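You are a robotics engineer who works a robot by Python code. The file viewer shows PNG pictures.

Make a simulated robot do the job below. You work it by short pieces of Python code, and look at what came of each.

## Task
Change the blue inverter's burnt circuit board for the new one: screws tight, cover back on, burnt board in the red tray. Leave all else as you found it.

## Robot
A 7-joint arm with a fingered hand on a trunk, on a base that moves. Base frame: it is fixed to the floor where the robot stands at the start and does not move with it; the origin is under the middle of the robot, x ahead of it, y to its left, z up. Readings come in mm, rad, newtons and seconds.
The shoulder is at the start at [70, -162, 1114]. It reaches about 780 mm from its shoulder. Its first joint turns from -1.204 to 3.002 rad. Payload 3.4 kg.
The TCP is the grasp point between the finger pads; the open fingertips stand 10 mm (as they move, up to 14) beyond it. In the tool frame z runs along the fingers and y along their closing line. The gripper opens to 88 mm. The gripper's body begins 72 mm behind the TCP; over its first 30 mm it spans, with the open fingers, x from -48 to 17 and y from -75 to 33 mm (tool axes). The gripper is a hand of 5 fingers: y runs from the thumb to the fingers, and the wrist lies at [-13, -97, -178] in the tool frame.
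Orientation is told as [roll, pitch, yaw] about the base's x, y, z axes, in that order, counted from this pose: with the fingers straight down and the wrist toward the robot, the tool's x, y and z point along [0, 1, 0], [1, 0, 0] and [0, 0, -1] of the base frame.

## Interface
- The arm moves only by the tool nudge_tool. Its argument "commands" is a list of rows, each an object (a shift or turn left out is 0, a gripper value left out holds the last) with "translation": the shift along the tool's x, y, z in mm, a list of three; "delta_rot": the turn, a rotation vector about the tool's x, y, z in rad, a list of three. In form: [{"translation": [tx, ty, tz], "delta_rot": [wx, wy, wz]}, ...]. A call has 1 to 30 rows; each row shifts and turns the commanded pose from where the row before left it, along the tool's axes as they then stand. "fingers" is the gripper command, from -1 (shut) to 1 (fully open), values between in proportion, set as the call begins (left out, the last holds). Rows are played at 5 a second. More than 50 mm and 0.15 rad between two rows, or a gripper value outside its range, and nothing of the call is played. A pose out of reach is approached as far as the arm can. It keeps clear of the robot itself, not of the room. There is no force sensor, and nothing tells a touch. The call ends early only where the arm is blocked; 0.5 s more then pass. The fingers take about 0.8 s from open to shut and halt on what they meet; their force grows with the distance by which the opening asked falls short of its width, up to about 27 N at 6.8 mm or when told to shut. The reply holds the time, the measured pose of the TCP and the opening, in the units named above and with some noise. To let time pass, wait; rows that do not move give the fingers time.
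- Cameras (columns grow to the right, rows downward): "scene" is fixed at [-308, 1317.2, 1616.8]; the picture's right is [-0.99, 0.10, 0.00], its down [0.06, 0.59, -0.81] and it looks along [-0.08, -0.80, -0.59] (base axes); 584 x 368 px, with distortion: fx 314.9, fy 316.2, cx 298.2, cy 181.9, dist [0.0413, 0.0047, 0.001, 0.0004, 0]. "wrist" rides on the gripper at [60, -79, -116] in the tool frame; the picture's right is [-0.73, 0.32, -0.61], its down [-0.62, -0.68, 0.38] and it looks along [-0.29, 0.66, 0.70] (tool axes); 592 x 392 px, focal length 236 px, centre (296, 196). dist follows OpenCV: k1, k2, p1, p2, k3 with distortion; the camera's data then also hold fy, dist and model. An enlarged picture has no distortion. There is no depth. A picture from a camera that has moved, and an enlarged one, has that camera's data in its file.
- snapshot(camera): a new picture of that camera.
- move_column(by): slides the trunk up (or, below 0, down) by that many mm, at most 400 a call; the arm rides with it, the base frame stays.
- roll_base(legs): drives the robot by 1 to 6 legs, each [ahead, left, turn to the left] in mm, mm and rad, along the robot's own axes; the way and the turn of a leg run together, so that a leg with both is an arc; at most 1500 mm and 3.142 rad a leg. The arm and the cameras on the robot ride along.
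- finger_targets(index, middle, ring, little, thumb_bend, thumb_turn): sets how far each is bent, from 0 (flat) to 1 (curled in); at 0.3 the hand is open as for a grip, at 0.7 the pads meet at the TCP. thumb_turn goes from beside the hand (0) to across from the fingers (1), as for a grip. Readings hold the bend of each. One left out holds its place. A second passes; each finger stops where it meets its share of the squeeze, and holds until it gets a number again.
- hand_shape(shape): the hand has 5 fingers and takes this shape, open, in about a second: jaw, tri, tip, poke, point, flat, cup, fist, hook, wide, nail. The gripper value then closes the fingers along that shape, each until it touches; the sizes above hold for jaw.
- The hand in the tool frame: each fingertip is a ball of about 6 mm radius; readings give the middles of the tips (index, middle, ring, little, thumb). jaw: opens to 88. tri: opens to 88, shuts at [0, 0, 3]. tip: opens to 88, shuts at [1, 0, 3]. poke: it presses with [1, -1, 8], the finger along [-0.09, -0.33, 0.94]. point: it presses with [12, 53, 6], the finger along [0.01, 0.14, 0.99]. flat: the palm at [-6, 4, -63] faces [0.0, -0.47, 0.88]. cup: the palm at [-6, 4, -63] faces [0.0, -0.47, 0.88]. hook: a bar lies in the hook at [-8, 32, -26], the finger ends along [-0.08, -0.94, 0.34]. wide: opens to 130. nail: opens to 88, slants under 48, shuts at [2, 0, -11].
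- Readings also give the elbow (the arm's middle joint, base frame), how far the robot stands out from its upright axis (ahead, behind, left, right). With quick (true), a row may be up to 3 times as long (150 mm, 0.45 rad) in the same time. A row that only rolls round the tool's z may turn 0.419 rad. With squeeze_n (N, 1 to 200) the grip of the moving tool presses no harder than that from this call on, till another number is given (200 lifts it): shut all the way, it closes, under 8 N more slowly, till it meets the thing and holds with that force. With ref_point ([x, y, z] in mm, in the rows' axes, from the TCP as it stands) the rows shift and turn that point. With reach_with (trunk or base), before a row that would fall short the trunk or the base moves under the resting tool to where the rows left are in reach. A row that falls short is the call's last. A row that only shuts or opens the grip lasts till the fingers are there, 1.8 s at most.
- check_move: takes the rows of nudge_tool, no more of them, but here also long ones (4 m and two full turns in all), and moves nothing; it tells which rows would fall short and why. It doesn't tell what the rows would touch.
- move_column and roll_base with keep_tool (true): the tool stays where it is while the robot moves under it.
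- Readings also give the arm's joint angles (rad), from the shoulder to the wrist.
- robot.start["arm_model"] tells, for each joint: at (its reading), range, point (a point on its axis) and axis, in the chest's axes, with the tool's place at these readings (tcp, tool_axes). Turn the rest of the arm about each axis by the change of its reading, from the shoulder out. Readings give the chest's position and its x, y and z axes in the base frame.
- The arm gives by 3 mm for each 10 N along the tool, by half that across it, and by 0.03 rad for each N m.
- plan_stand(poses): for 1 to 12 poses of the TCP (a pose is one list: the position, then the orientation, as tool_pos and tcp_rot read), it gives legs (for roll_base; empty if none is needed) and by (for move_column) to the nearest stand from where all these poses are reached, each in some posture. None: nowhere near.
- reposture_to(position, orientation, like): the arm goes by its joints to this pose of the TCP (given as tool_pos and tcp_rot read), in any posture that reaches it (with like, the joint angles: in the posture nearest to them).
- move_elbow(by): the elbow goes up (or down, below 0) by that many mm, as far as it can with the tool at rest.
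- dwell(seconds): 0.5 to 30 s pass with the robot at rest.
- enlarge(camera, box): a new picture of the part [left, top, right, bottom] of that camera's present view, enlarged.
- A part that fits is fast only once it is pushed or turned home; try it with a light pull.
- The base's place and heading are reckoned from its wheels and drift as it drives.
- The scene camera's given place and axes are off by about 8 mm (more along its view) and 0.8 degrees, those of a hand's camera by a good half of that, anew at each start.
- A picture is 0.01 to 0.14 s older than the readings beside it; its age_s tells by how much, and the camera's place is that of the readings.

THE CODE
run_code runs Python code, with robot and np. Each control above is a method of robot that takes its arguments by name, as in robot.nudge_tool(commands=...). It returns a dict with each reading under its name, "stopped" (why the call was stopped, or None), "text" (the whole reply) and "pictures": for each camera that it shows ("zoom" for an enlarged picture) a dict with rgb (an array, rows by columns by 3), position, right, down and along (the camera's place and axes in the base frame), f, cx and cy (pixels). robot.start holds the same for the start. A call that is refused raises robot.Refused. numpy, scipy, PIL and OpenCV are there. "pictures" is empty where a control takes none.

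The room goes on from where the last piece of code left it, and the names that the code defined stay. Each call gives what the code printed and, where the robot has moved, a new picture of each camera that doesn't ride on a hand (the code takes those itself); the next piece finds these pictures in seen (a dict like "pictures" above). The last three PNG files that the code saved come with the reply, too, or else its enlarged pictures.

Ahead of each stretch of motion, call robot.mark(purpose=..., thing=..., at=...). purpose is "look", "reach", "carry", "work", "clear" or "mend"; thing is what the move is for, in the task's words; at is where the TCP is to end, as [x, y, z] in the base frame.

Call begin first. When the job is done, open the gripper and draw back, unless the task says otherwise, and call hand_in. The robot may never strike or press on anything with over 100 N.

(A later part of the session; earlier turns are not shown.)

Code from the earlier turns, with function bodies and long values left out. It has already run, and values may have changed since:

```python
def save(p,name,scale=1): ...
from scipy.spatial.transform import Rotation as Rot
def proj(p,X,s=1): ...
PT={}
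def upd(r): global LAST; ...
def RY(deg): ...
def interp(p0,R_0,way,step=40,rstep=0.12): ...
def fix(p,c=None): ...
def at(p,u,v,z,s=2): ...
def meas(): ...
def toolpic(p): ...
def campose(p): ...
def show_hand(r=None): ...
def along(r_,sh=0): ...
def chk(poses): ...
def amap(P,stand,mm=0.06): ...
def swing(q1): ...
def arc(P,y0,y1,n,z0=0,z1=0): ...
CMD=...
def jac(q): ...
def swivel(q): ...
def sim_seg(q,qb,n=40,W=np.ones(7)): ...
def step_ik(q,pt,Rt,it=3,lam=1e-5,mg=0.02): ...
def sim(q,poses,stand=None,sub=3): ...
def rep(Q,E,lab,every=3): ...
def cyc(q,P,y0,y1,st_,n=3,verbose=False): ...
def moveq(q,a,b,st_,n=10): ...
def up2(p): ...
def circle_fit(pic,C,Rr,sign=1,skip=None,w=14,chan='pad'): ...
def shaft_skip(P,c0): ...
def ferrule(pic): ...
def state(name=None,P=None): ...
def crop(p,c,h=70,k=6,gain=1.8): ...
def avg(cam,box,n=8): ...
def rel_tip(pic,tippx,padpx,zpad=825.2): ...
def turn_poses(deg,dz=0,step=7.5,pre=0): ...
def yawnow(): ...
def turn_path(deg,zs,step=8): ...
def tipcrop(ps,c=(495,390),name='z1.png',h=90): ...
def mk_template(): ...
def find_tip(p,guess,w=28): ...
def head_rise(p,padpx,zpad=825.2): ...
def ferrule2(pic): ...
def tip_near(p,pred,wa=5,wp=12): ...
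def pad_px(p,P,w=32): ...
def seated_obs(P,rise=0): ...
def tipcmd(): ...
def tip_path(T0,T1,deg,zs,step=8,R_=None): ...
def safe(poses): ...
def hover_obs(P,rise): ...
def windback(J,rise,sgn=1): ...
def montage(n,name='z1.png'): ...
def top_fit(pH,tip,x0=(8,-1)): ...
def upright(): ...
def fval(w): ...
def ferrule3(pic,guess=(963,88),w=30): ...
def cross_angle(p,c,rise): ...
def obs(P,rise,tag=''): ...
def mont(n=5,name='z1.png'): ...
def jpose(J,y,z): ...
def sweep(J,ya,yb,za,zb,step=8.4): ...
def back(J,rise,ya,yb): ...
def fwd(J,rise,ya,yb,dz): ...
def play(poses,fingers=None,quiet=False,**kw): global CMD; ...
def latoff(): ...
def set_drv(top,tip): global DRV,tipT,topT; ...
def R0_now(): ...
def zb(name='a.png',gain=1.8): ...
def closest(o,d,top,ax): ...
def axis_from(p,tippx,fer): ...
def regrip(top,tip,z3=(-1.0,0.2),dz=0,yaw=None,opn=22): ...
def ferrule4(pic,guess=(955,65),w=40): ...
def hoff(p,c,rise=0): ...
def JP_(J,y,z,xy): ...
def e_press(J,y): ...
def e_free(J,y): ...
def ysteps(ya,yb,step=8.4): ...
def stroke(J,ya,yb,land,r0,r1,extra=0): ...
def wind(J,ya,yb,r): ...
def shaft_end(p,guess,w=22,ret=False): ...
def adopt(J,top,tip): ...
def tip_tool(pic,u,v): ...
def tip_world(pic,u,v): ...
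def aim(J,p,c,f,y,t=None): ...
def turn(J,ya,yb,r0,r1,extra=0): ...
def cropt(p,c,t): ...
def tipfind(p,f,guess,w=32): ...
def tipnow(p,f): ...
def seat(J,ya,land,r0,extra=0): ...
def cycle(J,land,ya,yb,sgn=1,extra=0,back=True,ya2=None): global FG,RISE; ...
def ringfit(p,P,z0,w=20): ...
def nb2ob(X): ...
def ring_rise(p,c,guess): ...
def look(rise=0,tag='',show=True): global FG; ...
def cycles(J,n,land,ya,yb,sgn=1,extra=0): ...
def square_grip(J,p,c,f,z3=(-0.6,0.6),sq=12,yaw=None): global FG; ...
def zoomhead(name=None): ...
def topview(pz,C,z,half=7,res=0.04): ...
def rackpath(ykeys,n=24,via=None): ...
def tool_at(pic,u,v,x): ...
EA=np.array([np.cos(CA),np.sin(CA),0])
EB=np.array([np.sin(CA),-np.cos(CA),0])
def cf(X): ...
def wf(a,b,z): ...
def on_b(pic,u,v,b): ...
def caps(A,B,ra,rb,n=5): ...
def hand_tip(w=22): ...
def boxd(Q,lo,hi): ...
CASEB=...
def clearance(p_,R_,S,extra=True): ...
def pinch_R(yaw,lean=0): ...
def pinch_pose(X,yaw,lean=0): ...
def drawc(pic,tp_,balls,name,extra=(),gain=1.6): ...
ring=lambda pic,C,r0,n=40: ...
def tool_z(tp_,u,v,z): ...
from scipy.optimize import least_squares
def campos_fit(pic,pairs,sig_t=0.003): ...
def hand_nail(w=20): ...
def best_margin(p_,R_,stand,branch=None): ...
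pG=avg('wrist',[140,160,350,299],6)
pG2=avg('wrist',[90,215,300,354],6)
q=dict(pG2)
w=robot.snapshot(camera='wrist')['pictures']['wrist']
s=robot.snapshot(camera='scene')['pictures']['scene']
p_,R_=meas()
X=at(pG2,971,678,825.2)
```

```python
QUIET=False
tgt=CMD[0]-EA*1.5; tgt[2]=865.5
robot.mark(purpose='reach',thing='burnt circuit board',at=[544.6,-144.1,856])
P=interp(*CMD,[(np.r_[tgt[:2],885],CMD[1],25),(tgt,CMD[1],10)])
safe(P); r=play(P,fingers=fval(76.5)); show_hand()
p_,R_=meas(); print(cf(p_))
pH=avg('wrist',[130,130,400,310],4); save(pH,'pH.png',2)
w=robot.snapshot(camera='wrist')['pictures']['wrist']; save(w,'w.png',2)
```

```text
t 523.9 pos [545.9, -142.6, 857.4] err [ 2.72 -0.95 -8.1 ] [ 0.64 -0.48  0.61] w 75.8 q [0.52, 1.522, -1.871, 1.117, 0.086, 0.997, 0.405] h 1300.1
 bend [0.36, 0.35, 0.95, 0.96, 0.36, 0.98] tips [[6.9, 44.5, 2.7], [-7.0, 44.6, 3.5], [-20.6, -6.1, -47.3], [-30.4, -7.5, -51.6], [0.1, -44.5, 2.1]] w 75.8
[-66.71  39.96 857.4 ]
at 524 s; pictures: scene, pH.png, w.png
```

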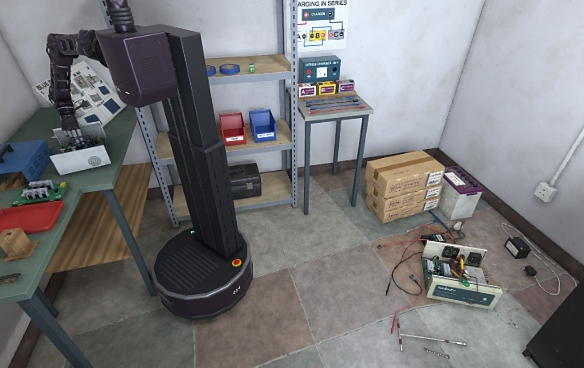

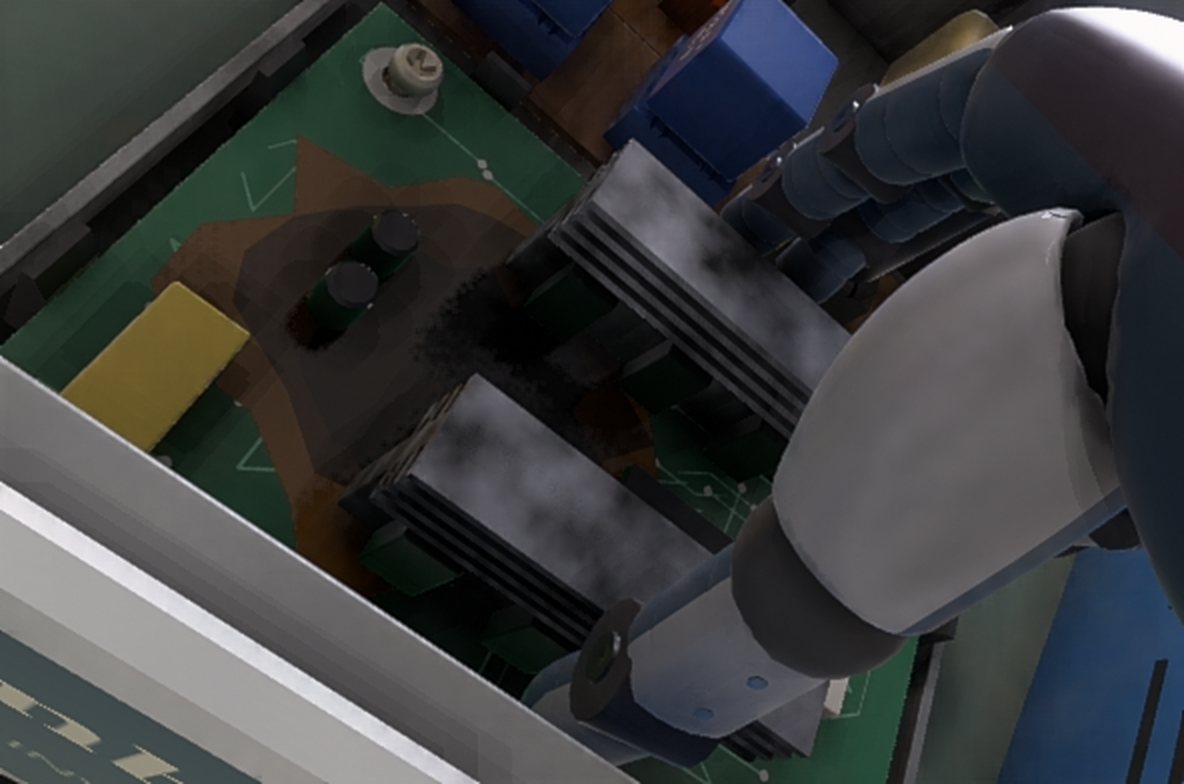

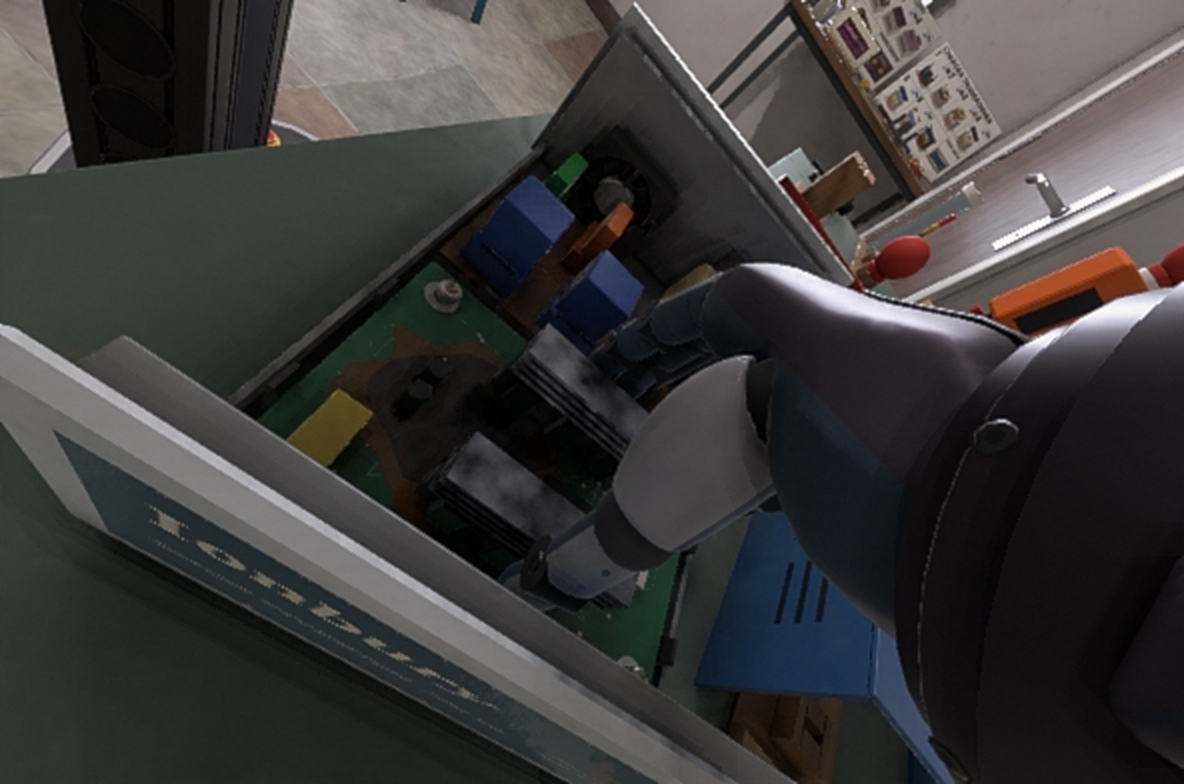

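```python
p_,R_=meas()
for n,(u,v),z in [('hs1NL',(631,140),860),('hs1NR',(587,199),860),('hs2NL',(475,374),860),('hs2NR',(406,474),860),('hs2FR',(810,756),860),('NLpad',(402,80),825.2),('NLcorner',(383,3),825.2)]:
    X=at(pH,u,v,z); print(n,X,cf(X),(X-p_)@R_)
tp=toolpic(pH)
# depth from the known size of the heatsink pair
def fit_hs(tp,obs,x0=None):
    M={'1NL':(34.2,34.1,0),'1NR':(34.2,18,0),'1FL':(-34.2,34.1,0),'1FR':(-34.2,18,0),'2NL':(34.2,-18,0),'2NR':(34.2,-34.1,0),'2FL':(-34.2,-18,0),'2FR':(-34.2,-34.1,0),
       'pNL':(68.5,40.75,34.8),'pFL':(-68.5,40.75,34.8),'pFR':(-68.5,-40.75,34.8),'cNL':(80.5,52.7,34.8),'cNR':(80.5,-52.7,34.8),'cFL':(-80.5,52.7,34.8),'cFR':(-80.5,-52.7,34.8)}
    def res(x):
        Rr=Rot.from_rotvec(x[3:]).as_matrix()
        return np.concatenate([proj(tp,x[:3]+Rr@np.array(M[k]),2)-np.array(px) for k,px in obs.items()])
    s=least_squares(res,np.zeros(6) if x0 is None else x0); print('board in tool',s.x[:3],np.degrees(s.x[3:]),'res',s.fun.round(1)); return s.x
x=fit_hs(tp,{'1NL':(631,140),'1NR':(587,199),'2NL':(475,374),'2NR':(406,474),'2FR':(810,756),'pNL':(402,80),'cNL':(383,3)})
```

```text
hs1NL [ 500.55 -126.07  860.  ] [-102.22    7.27  860.  ] [35.13 33.09 -2.79]
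hs1NR [ 506.32 -141.08  860.  ] [-102.66   23.34  860.  ] [35.74 17.02 -2.91]
hs2NL [ 520.96 -173.8   860.  ] [-101.72   59.18  860.  ] [ 35.18 -18.82  -3.15]
hs2NR [ 527.2  -188.98  860.  ] [-101.79   75.59  860.  ] [ 35.43 -35.24  -3.27]
hs2FR [ 590.18 -161.35  860.  ] [-33.04  74.28 860.  ] [-33.33 -34.67  -2.44]
NLpad [ 466.03 -132.4   825.2 ] [-136.52   -0.16  825.2 ] [69.76 40.64 31.65]
NLcorner [ 450.76 -126.65  825.2 ] [-148.41  -11.33  825.2 ] [81.54 51.94 31.59]
board in tool [ 2.45  0.1  -3.92] [-0.33  0.06 -0.17] res [ 0.3 -2.3  2.7  1.  -1.9  0.4  0.7 -0.3 -0.7 -0.2 -1.   2.2 -0.1 -0.6]
at 524 s; pictures: none, as the robot has not moved
```

```python
tgt=CMD[0]+[0,0,-2]-EA*1.0
r=play([(tgt,CMD[1])],quiet=True)
r=play([(tgt,CMD[1])],fingers=-1,squeeze_n=16); show_hand()
BURNT_CMD=[CMD[0].copy(),CMD[1].copy()]; BURNT_MEAS=meas()
HBX=[130,130,400,310]
pH1=avg('wrist',HBX,4); save(pH1,'pH1.png',2)
robot.mark(purpose='carry',thing='burnt circuit board',at=[565,355,835])
r=play([(tgt+[0,0,3*k],CMD[1]) for k in (1,2,3)]); show_hand()
pH2=avg('wrist',HBX,4); save(pH2,'pH2.png',2)
```

```text
t 524.6 pos [545.5, -144.3, 856.9] err [ 3.24 -2.27 -6.6 ] [ 0.64 -0.48  0.73] w 75.8 q [0.517, 1.517, -1.871, 1.11, 0.091, 1.0, 0.401] h 1300.1
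t 525.9 pos [545.6, -143.6, 856.1] err [ 3.34 -1.57 -7.4 ] [ 0.64 -0.48  0.61] w 63.4 q [0.515, 1.517, -1.871, 1.11, 0.093, 0.998, 0.4] h 1300.1
 bend [0.41, 0.41, 0.98, 0.99, 0.43, 0.99] tips [[6.3, 37.9, 2.4], [-7.0, 37.3, 3.4], [-20.0, -6.0, -49.7], [-30.4, -7.0, -55.8], [-0.8, -37.3, 2.7]] w 63.4
t 527.0 pos [547.1, -143.0, 863.7] err [ 4.84 -0.97 -8.8 ] [ 0.64 -0.48  0.61] w 63.0 q [0.525, 1.546, -1.861, 1.147, 0.065, 0.988, 0.419] h 1299.0
 bend [0.41, 0.41, 1.0, 1.0, 0.43, 0.99] tips [[6.3, 37.9, 2.4], [-7.0, 37.3, 3.4], [-21.1, -4.8, -54.9], [-30.7, -5.2, -59.4], [-0.8, -37.3, 2.7]] w 63.0
at 527 s; pictures: scene, pH1.png, pH2.png
```

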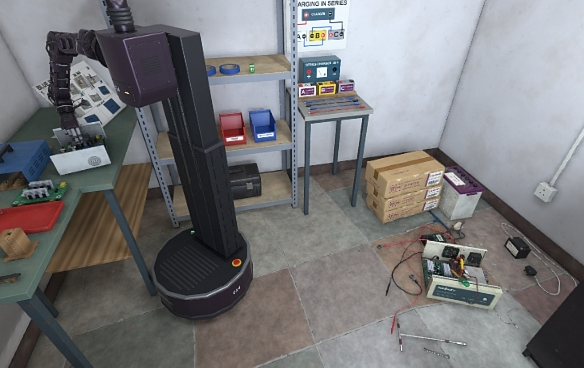

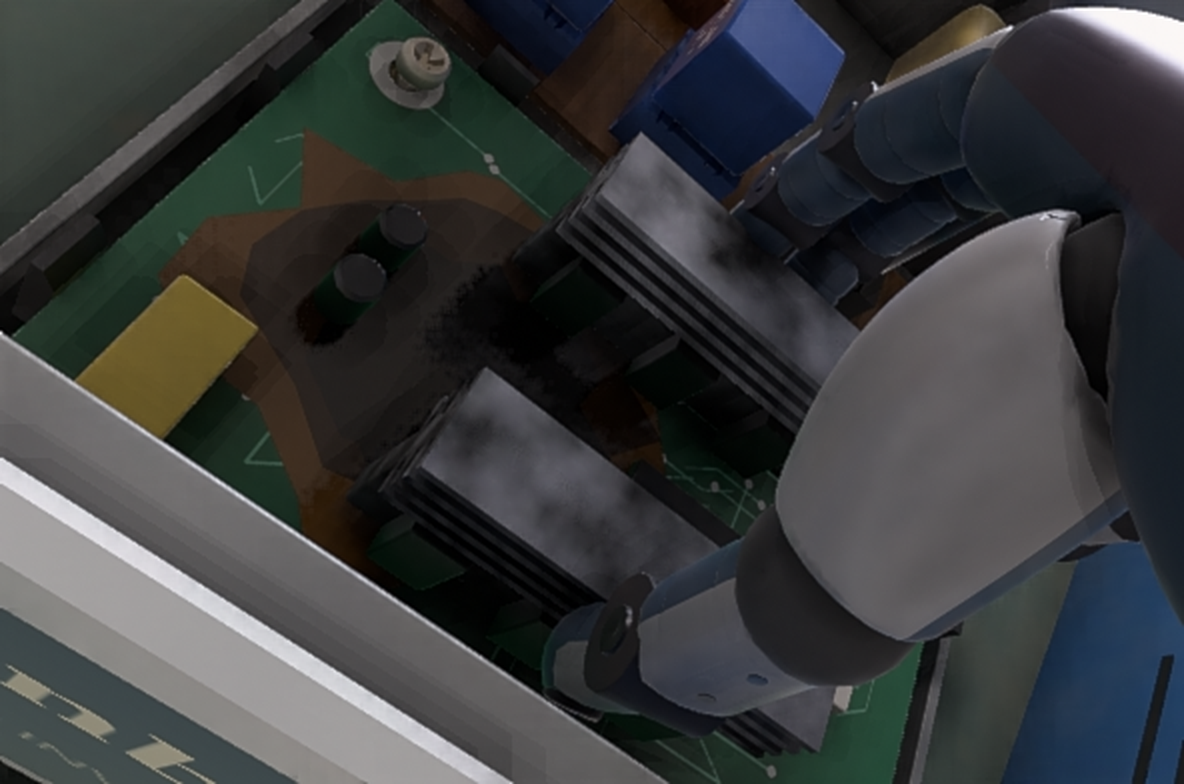

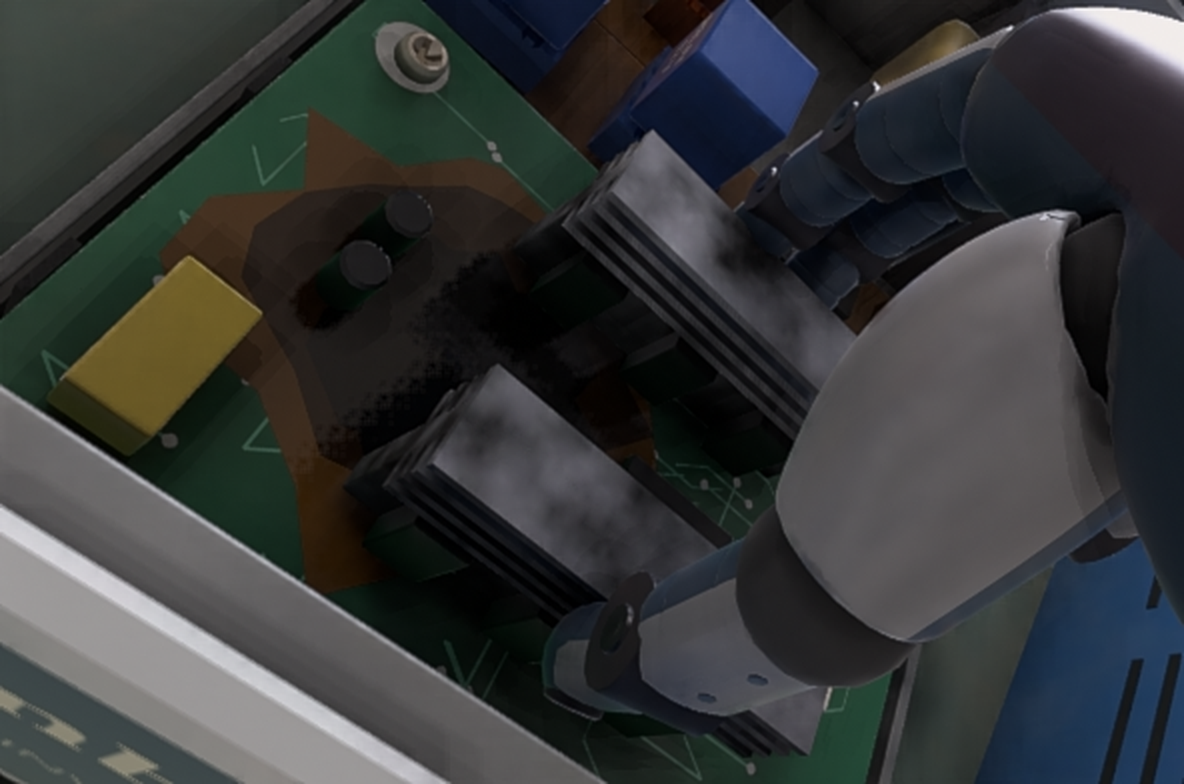

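```python
x1=fit_hs(toolpic(pH1),{'1NL':(640,133),'1NR':(596,192),'2NL':(484,367),'2NR':(416,466),'2FR':(820,750),'pNL':(407,73)})
x2=fit_hs(toolpic(pH2),{'1NL':(651,130),'1NR':(608,190),'2NL':(497,364),'2NR':(430,462),'2FR':(808,754),'pNL':(412,58)})
w=avg('wrist',[250,260,430,380],4); save(w,'w1.png',2)
w2=robot.snapshot(camera='wrist')['pictures']['wrist']; save(w2,'w.png',2)
s=avg('scene',[40,105,130,180],6); save(s,'s.png',2)
```

```text
board in tool [ 2.3   0.84 -5.55] [-0.29  0.32 -0.26] res [-0.7 -2.6  2.2  0.6 -1.2 -0.1  1.   0.3 -1.   0.3 -0.4  1.6]
board in tool [ 1.42  1.08 -4.77] [0.16 4.27 0.2 ] res [-0.3 -0.3  2.   1.  -1.3 -0.6  0.2  0.2  0.  -0.3 -0.5  0.1]
at 527 s; pictures: w1.png, w.png, s.png
```

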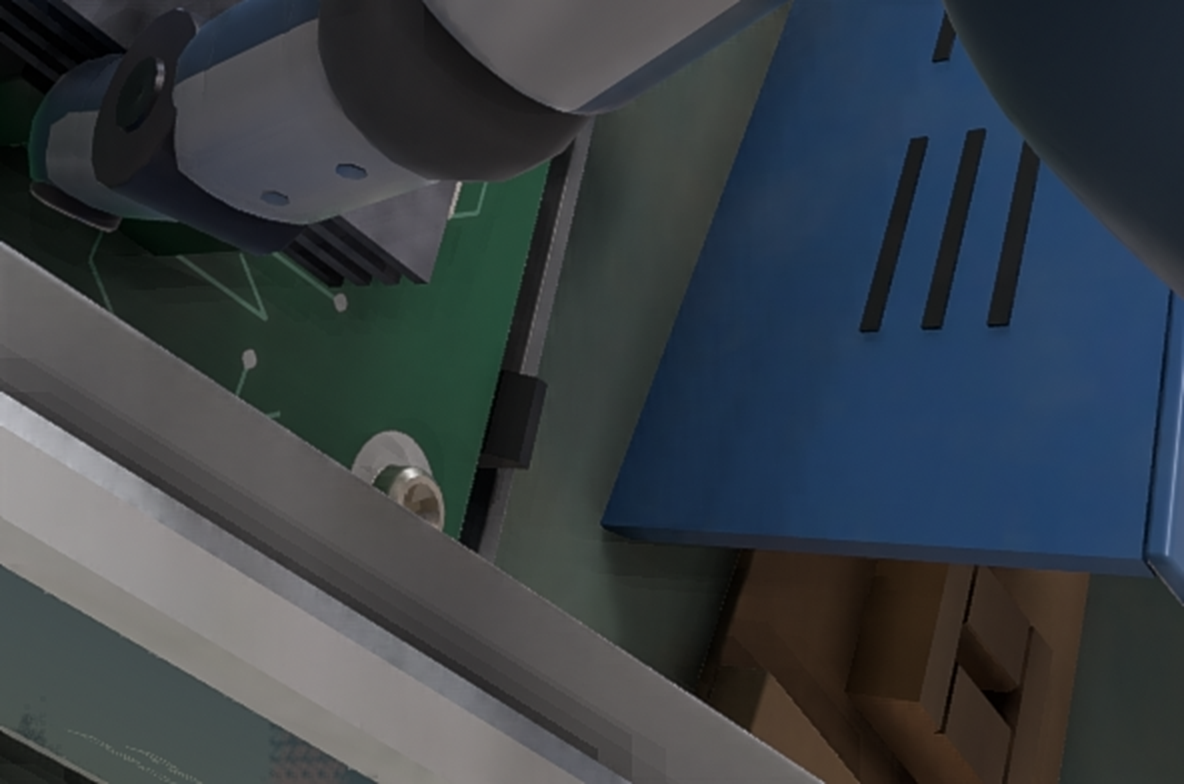

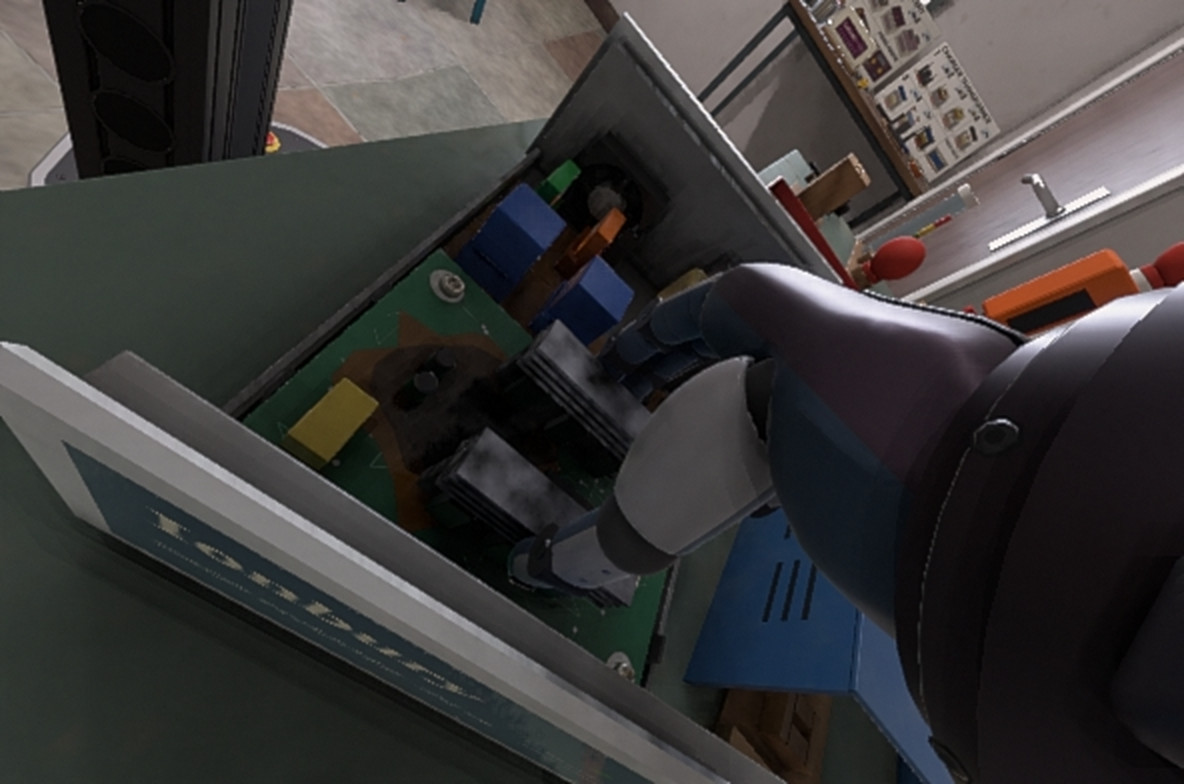

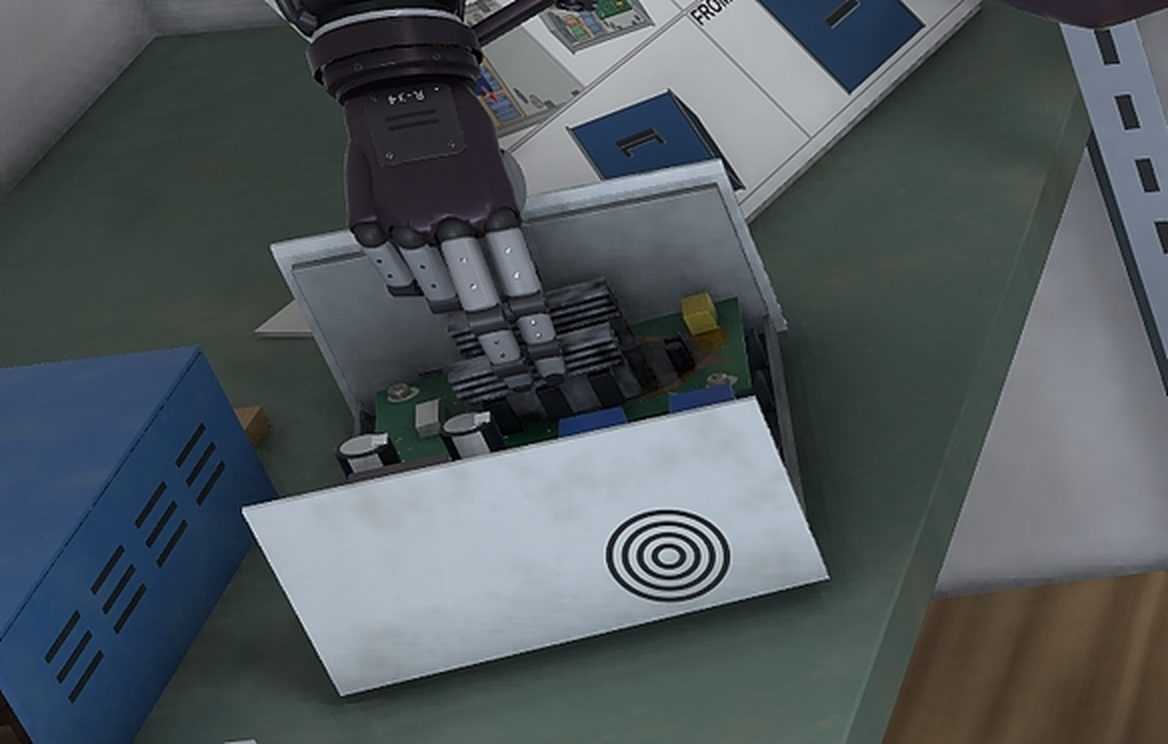

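```python
r=play([(CMD[0]+[0,0,2*k]-EA*0.6*k,CMD[1]) for k in (1,2)]); show_hand()
pH3=avg('wrist',HBX,4); save(pH3,'pH3.png',2)
w=avg('wrist',[250,260,430,380],4); save(w,'w1.png',2)
s=avg('scene',[55,125,105,157],6); save(s,'s.png',2)
```

```text
t 527.9 pos [543.7, -144.9, 868.1] err [ 2.55 -2.41 -8.4 ] [ 0.4  -0.51  0.62] w 63.3 q [0.529, 1.564, -1.857, 1.164, 0.056, 0.986, 0.424] h 1299.6
 bend [0.4, 0.41, 1.0, 1.0, 0.44, 0.99] tips [[6.3, 37.9, 2.4], [-7.0, 37.3, 3.4], [-21.1, -4.8, -54.9], [-30.7, -5.2, -59.4], [-0.8, -37.3, 2.7]] w 63.3
at 528 s; pictures: scene, pH3.png, w1.png, s.png
```

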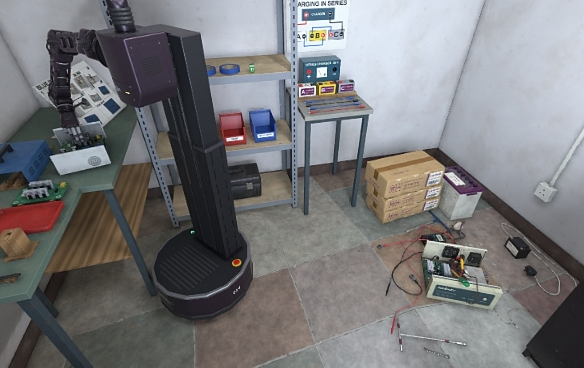

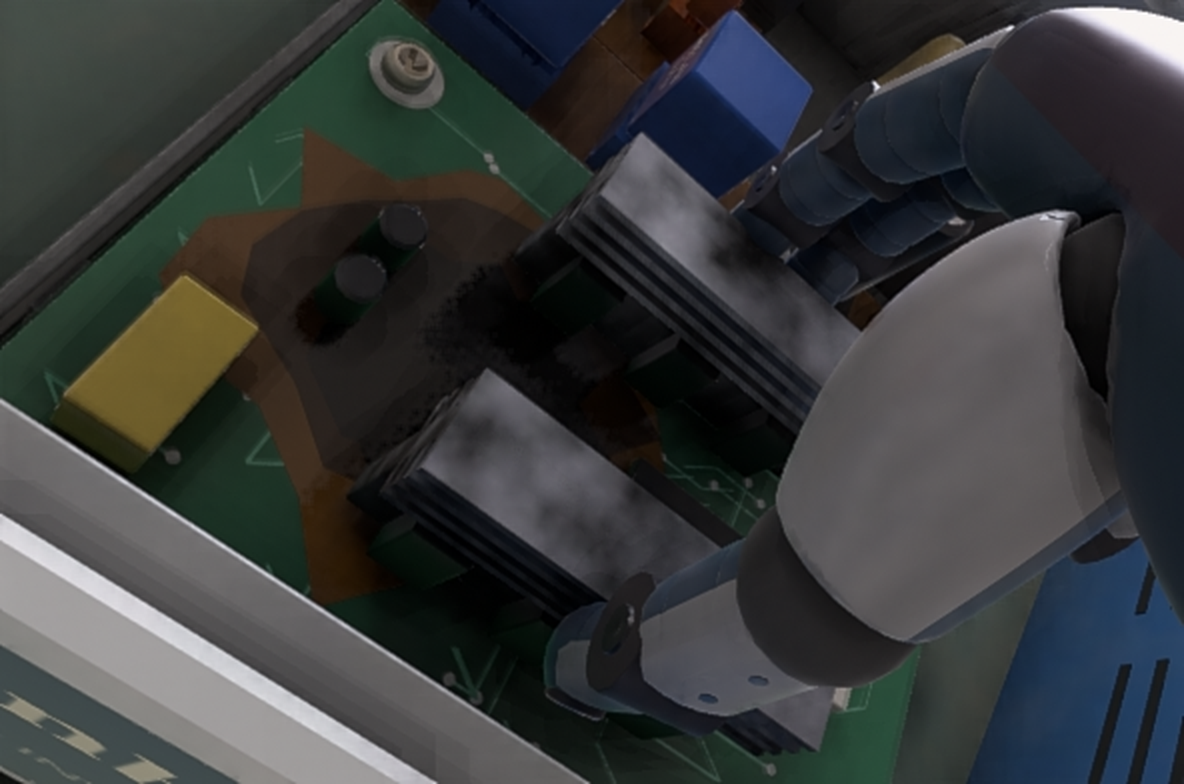

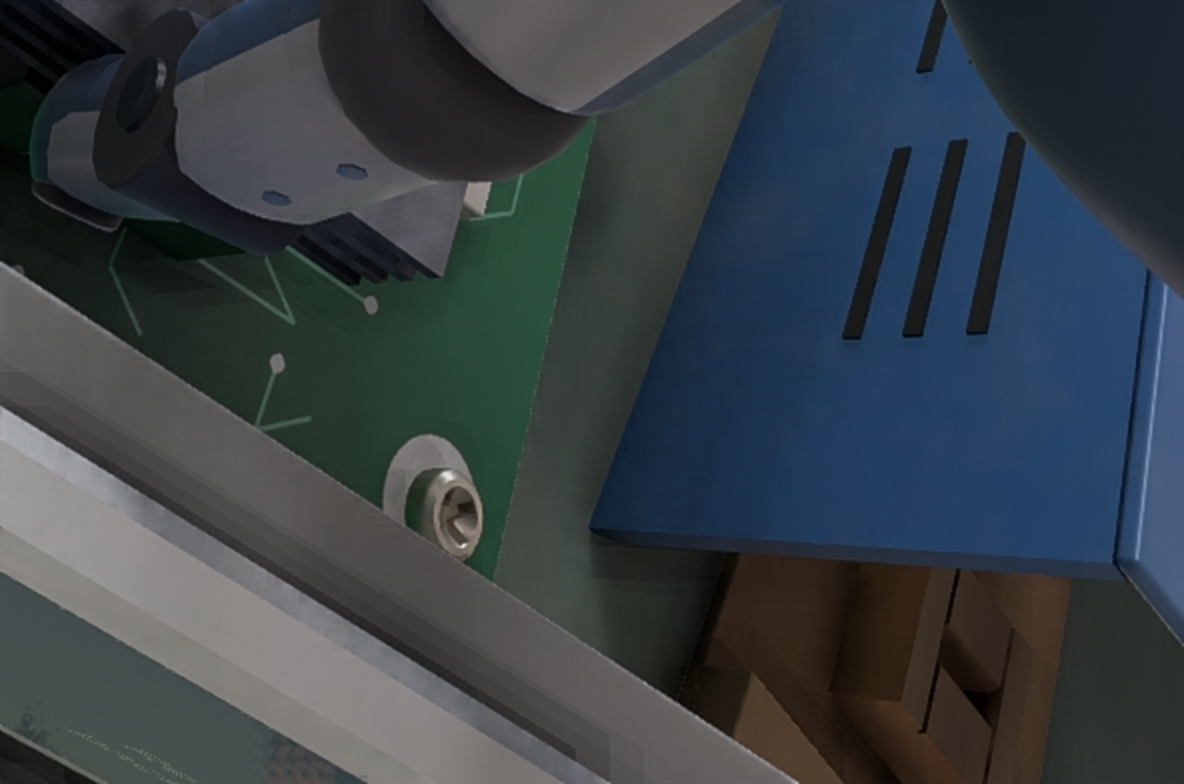

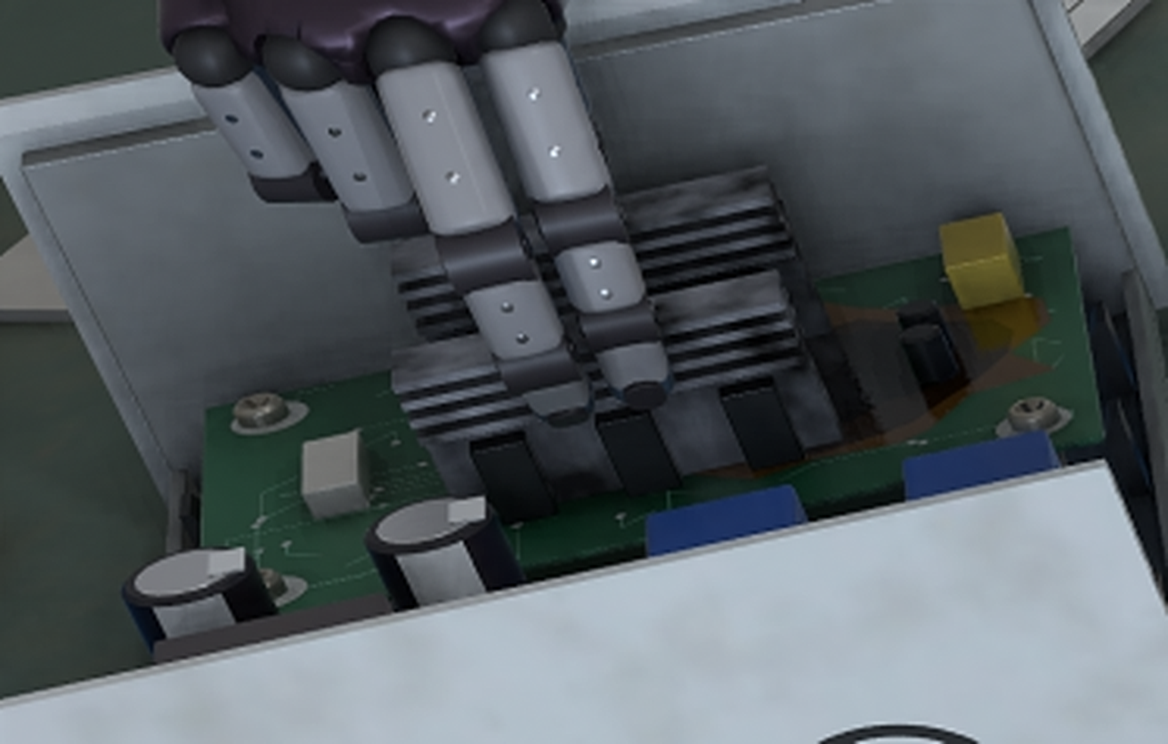

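```python
x3=fit_hs(toolpic(pH3),{'1NL':(640,133),'1NR':(596,192),'2NL':(484,368),'2NR':(417,466),'2FR':(819,750),'pNL':(407,73)})
sT=avg('scene',[0,170,100,265],8); save(sT,'s.png',2)
print(sT['rgb'].shape)
for X in [(565,355,820),(624.7,251.2,813),(490,232.7,813)]: print(proj(fix(sT),X,2))
```

```text
board in tool [ 2.22  0.92 -5.33] [-0.31  0.47 -0.29] res [-0.6 -2.3  2.3  0.9 -0.9 -0.7  0.5  0.7 -0.8  0.1 -0.5  1.3]
(372, 584, 3)
[127.99 377.36]
[126.96 250.53]
[442.98 207.27]
at 528 s; pictures: s.png
```

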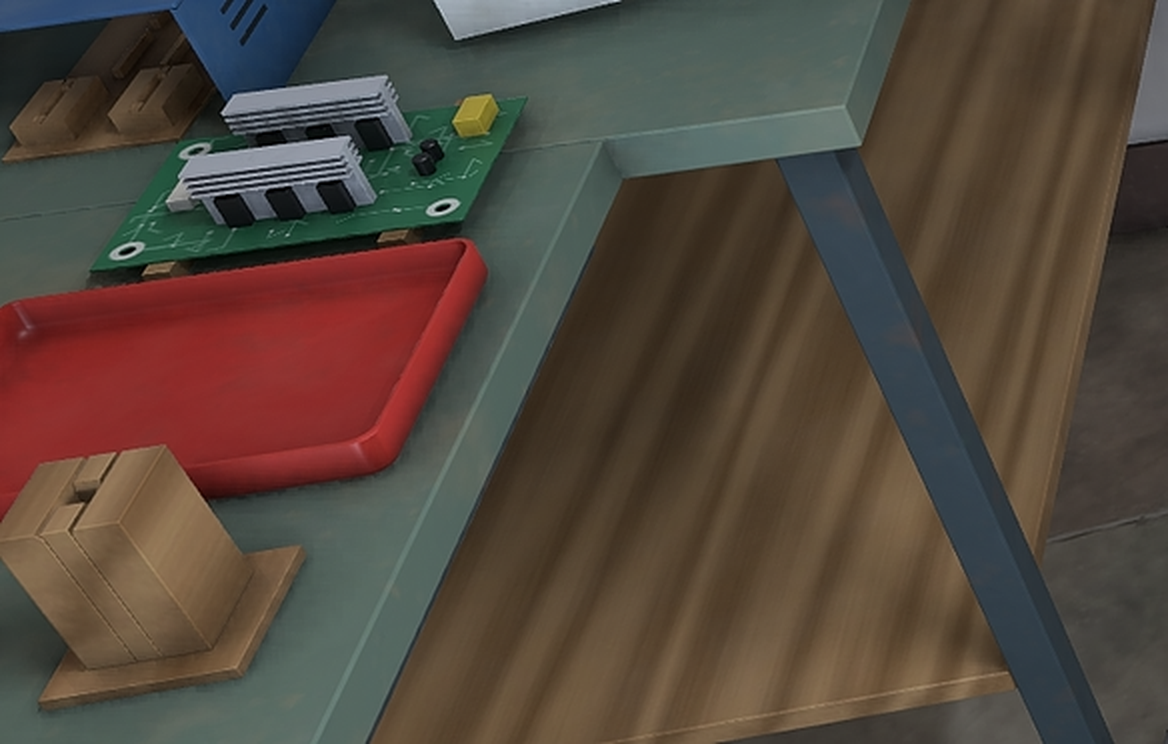

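```python
for z in (816,820,824):
    print(z,[at(sT,u,v,z).round(0)[:2].tolist() for u,v in [(477,236),(8,303),(372,440)]])
print('floor',[at(sT,u,v,803).round(0)[:2].tolist() for u,v in [(460,265),(28,333)]])
print('bottom',[at(sT,u,v,800).round(0)[:2].tolist() for u,v in [(490,268),(387,470)]])
R1=RY(97.6)
way=[(CMD[0]+[0,0,20]-EB*3,CMD[1],10),(np.r_[(CMD[0]-EB*8)[:2],975],CMD[1],25),(np.array([540,-100,995.]),RY(110),30),(np.array([548,60,995.]),RY(103),35),(np.array([552,230,975.]),R1,35),(np.array([552,335,930.]),R1,30),(np.array([550,356,885.]),R1,20)]
P=interp(*CMD,way); print(len(P)); chk(P[:30])
```

```text
816 [[460.0, 262.0], [654.0, 290.0], [440.0, 405.0]]
820 [[456.0, 267.0], [649.0, 295.0], [437.0, 409.0]]
824 [[452.0, 272.0], [644.0, 300.0], [433.0, 414.0]]
floor [[471.0, 267.0], [648.0, 297.0]]
bottom [[458.0, 267.0], [440.0, 407.0]]
26
every row is in reach
at 528 s; pictures: scene
```

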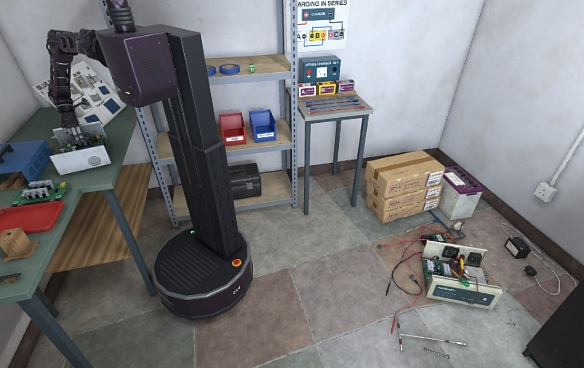

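```python
robot.mark(purpose='carry',thing='burnt circuit board',at=[543,351,835])
way=[(CMD[0]+[0,0,20]-EB*3,CMD[1],10),(np.r_[(CMD[0]-EB*8)[:2],975],CMD[1],25),(np.array([540,-100,995.]),RY(110),30),(np.array([544,60,995.]),RY(103),35),(np.array([544,230,975.]),R1,35),(np.array([543,330,930.]),R1,30),(np.array([541,351,895.]),R1,20),(np.array([541,351,880.]),R1,10)]
P=interp(*CMD,way); print(len(P)); safe(P); r=play(P); show_hand()
wT=avg('wrist',[60,60,420,392],4); save(wT,'w.png',2)
sT2=avg('scene',[0,170,70,240],8); save(sT2,'s.png',2)
pH4=avg('wrist',HBX,4); save(pH4,'pH4.png',2)
```

```text
28
t 534.4 pos [540.6, 350.4, 875.5] err [-0.4 -0.6 -4.5] [ 0.34 -0.36  0.6 ] w 63.5 q [0.602, 0.705, -0.862, 1.424, -1.925, 0.857, 2.592] h 1299.3
 bend [0.41, 0.41, 1.0, 1.0, 0.43, 0.99] tips [[6.3, 37.9, 2.4], [-7.6, 38.4, 3.2], [-21.9, -4.8, -55.0], [-30.7, -5.2, -59.4], [-0.8, -37.3, 2.7]] w 63.5
at 534 s; pictures: scene, w.png, s.png, pH4.png
```

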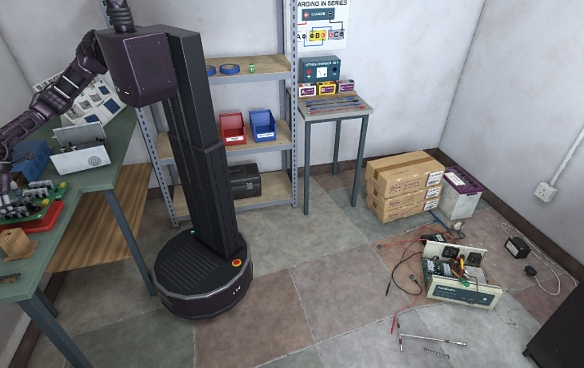

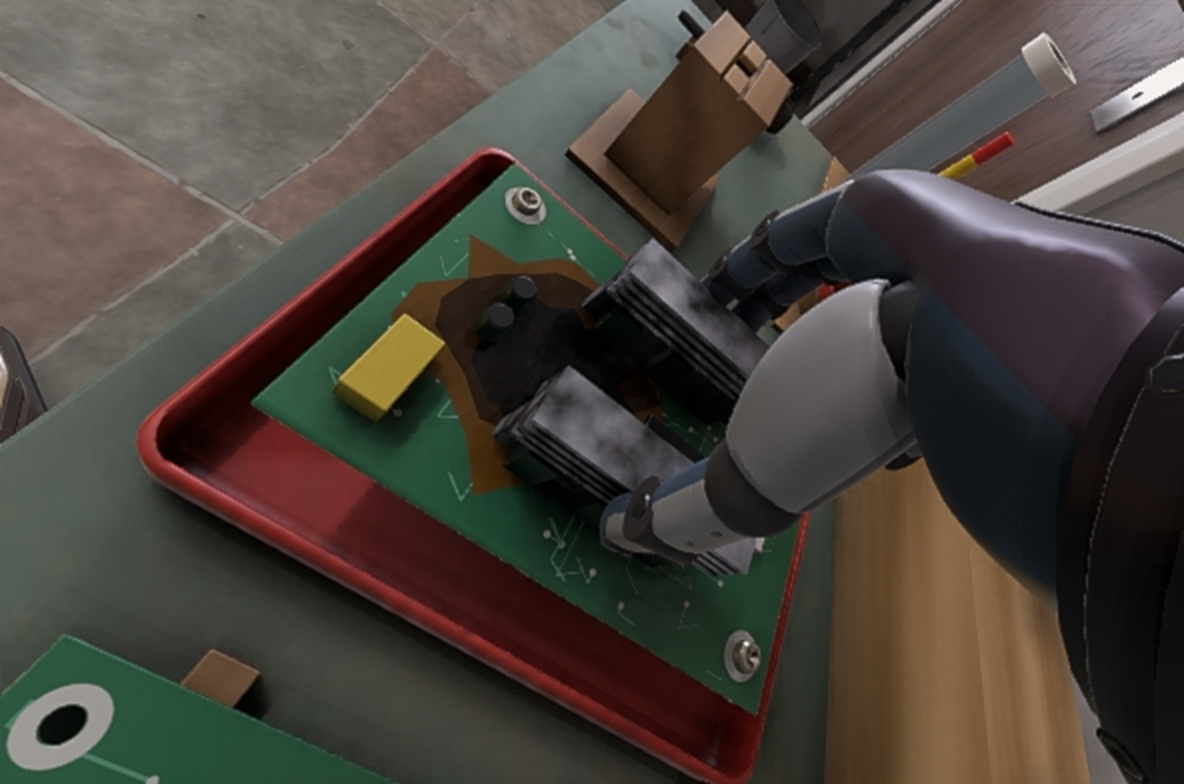

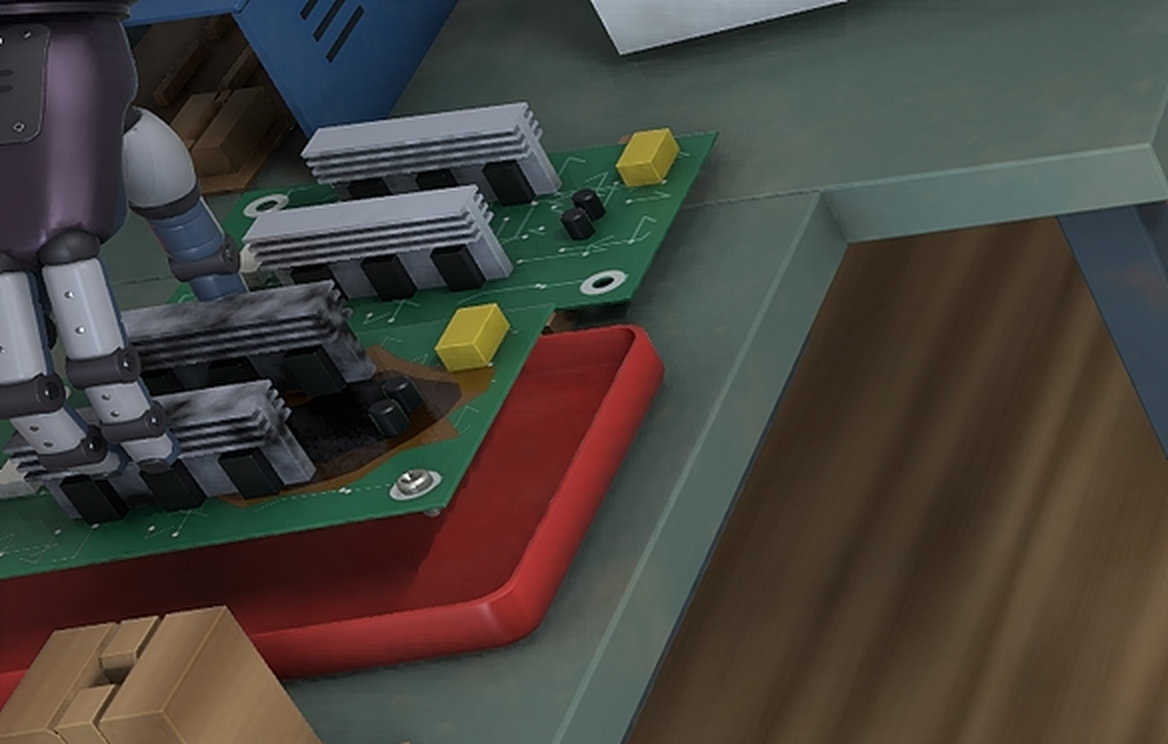

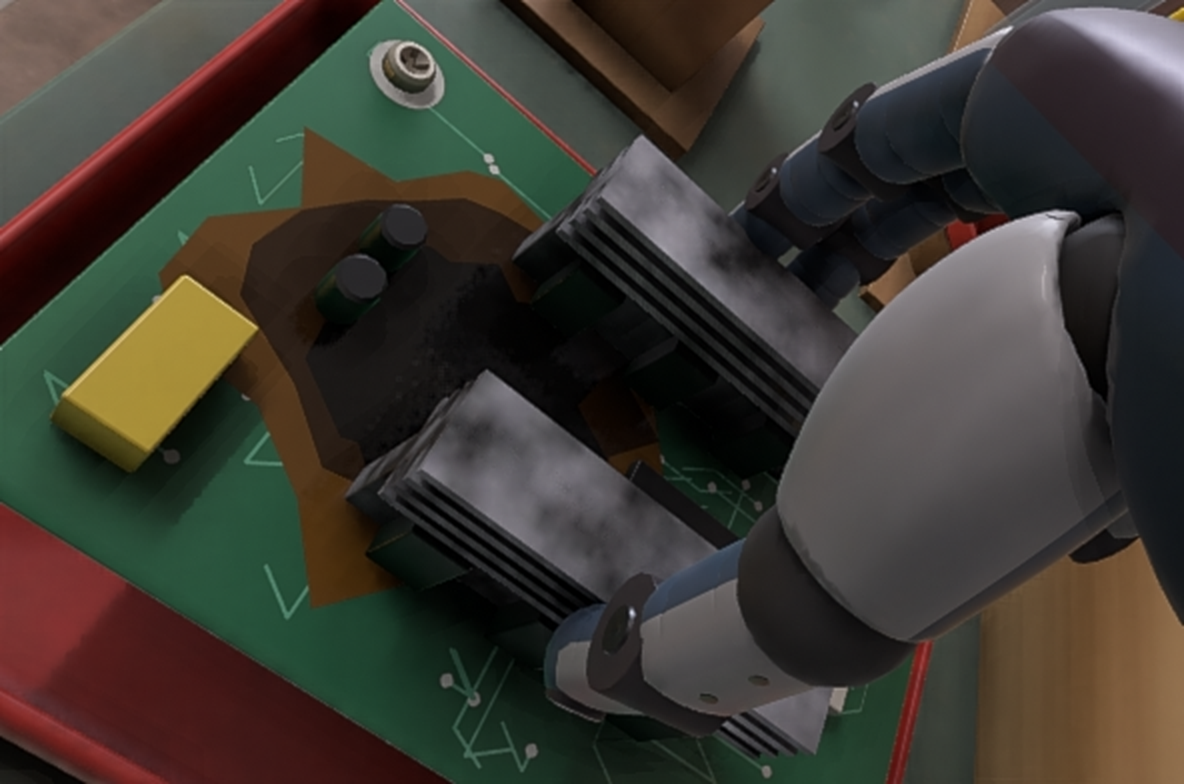

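```python
p_,R_=meas()
for z in (816,820):
    print(z)
    for n,pic,(u,v) in [('near',wT,(175,398)),('near',wT,(450,168)),('right',wT,(200,486)),('right',wT,(700,765)),('far',wT,(765,700)),('far',wT,(806,530)),('left',pH4,(420,22)),('left',pH4,(592,172)),('nbFLhole',wT,(60,725))]:
        X=at(pic,u,v,z); print('  ',n,X,(X-p_)@R_)
x4=fit_hs(toolpic(wT),{'1NL':(654,238),'2NL':(568,366),'2FR':(748,573),'pNL':(525,205),'cNL':(517,163),'cNR':(251,403),'cFR':(758,714),'pFR':(742,656)})
sz=avg('scene',[18,210,42,226],10); save(sz,'s.png',2)
```

```text
816
   near [449.45 283.58 816.  ] [100.17 -53.42  58.53]
   near [432.45 392.28 816.  ] [101.48  56.59  59.07]
   right [469.57 273.18 816.  ] [ 81.74 -66.59  58.6 ]
   right [633.3  295.77 816.  ] [-83.54 -67.6   59.75]
   far [650.11 325.07 816.  ] [-104.36  -40.99   60.03]
   far [642.14 392.68 816.  ] [-106.12   27.06   60.38]
   left [451.37 419.21 816.  ] [78.91 80.54 59.35]
   left [501.52 426.19 816.  ] [28.28 80.29 59.71]
   nbFLhole [489.45 231.21 816.  ] [  68.05 -110.97   58.47]
820
   near [450.47 282.96 820.  ] [ 99.22 -54.16  54.54]
   near [433.84 389.24 820.  ] [100.51  53.4   55.07]
   right [470.14 272.79 820.  ] [ 81.2  -67.04  54.6 ]
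   right [630.23 294.88 820.  ] [-80.4  -68.02  55.72]
   far [646.67 323.53 820.  ] [-100.76  -42.01   56.  ]
   far [638.87 389.63 820.  ] [-102.48   24.53   56.34]
   left [452.35 415.57 820.  ] [78.44 76.82 55.34]
   left [501.38 422.39 820.  ] [28.93 76.57 55.68]
   nbFLhole [489.57 231.75 820.  ] [  67.82 -110.43   54.48]
board in tool [ 1.73  0.92 -4.81] [-0.01  1.3  -0.17] res [-1.1 -0.1  0.8 -0.4 -0.5  0.6  0.9  0.7 -0.8 -1.1  0.4  0.1  0.2  1.1 -0.1 -1.1]
at 534 s; pictures: s.png
```

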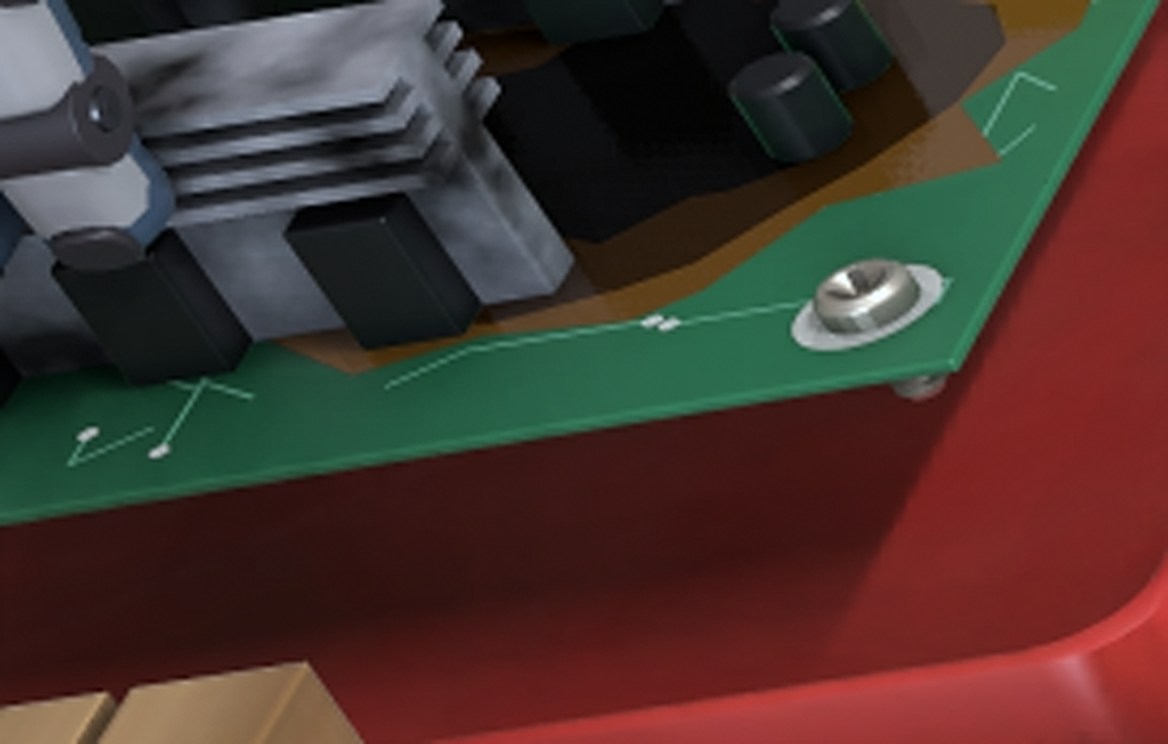

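```python
f_=fix(sz); Xp=at(sz,868,307,846.0)
for h in (3.8,0,-10,-12,-14): print(h,proj(f_,Xp+[0,0,h],2))
Rl=R1@Rot.from_rotvec([0,np.radians(-0.4),0]).as_matrix()
tgt=CMD[0]+[3,5,-13]
P=interp(*CMD,[(tgt+[0,0,4],Rl,8),(tgt,Rl,4)]); safe(P); r=play(P)
def tray_in_tool(pic,z=818): pass
pA0=avg('wrist',[60,60,420,392],4); m0=meas()
r=upd(robot.move_column(by=-13)); CMD[0]=CMD[0]+[0,0,-13]
p_,R_=meas(); print(r['time_s'],p_,p_-CMD[0],r['joint angles'],r['chest position'],r['stopped'])
pA1=avg('wrist',[60,60,420,392],4); save(pA0,'a0.png',2); save(pA1,'a1.png',2)
print(campose(pA0)[0],campose(pA1)[0])
```

```text
3.8 [851.56 281.09]
0 [868. 307.]
-10 [910.95 374.68]
-12 [919.49 388.13]
-14 [928.01 401.55]
t 535.5 pos [540.8, 354.8, 862.0] err [-3.2 -1.2 -5. ] [ 0.1  -0.33  0.6 ] w 63.5 q [0.602, 0.674, -0.867, 1.363, -1.925, 0.834, 2.553] h 1299.3
536.5 [542.2 354.3 850.2] [-1.8 -1.7 -3.8] [0.611, 0.679, -0.885, 1.365, -1.918, 0.824, 2.559] [70.1, 91.3, 1287.5] None
[543.44 353.17 862.12] [542.53 354.84 850.48]
at 536 s; pictures: scene, a0.png, a1.png
```

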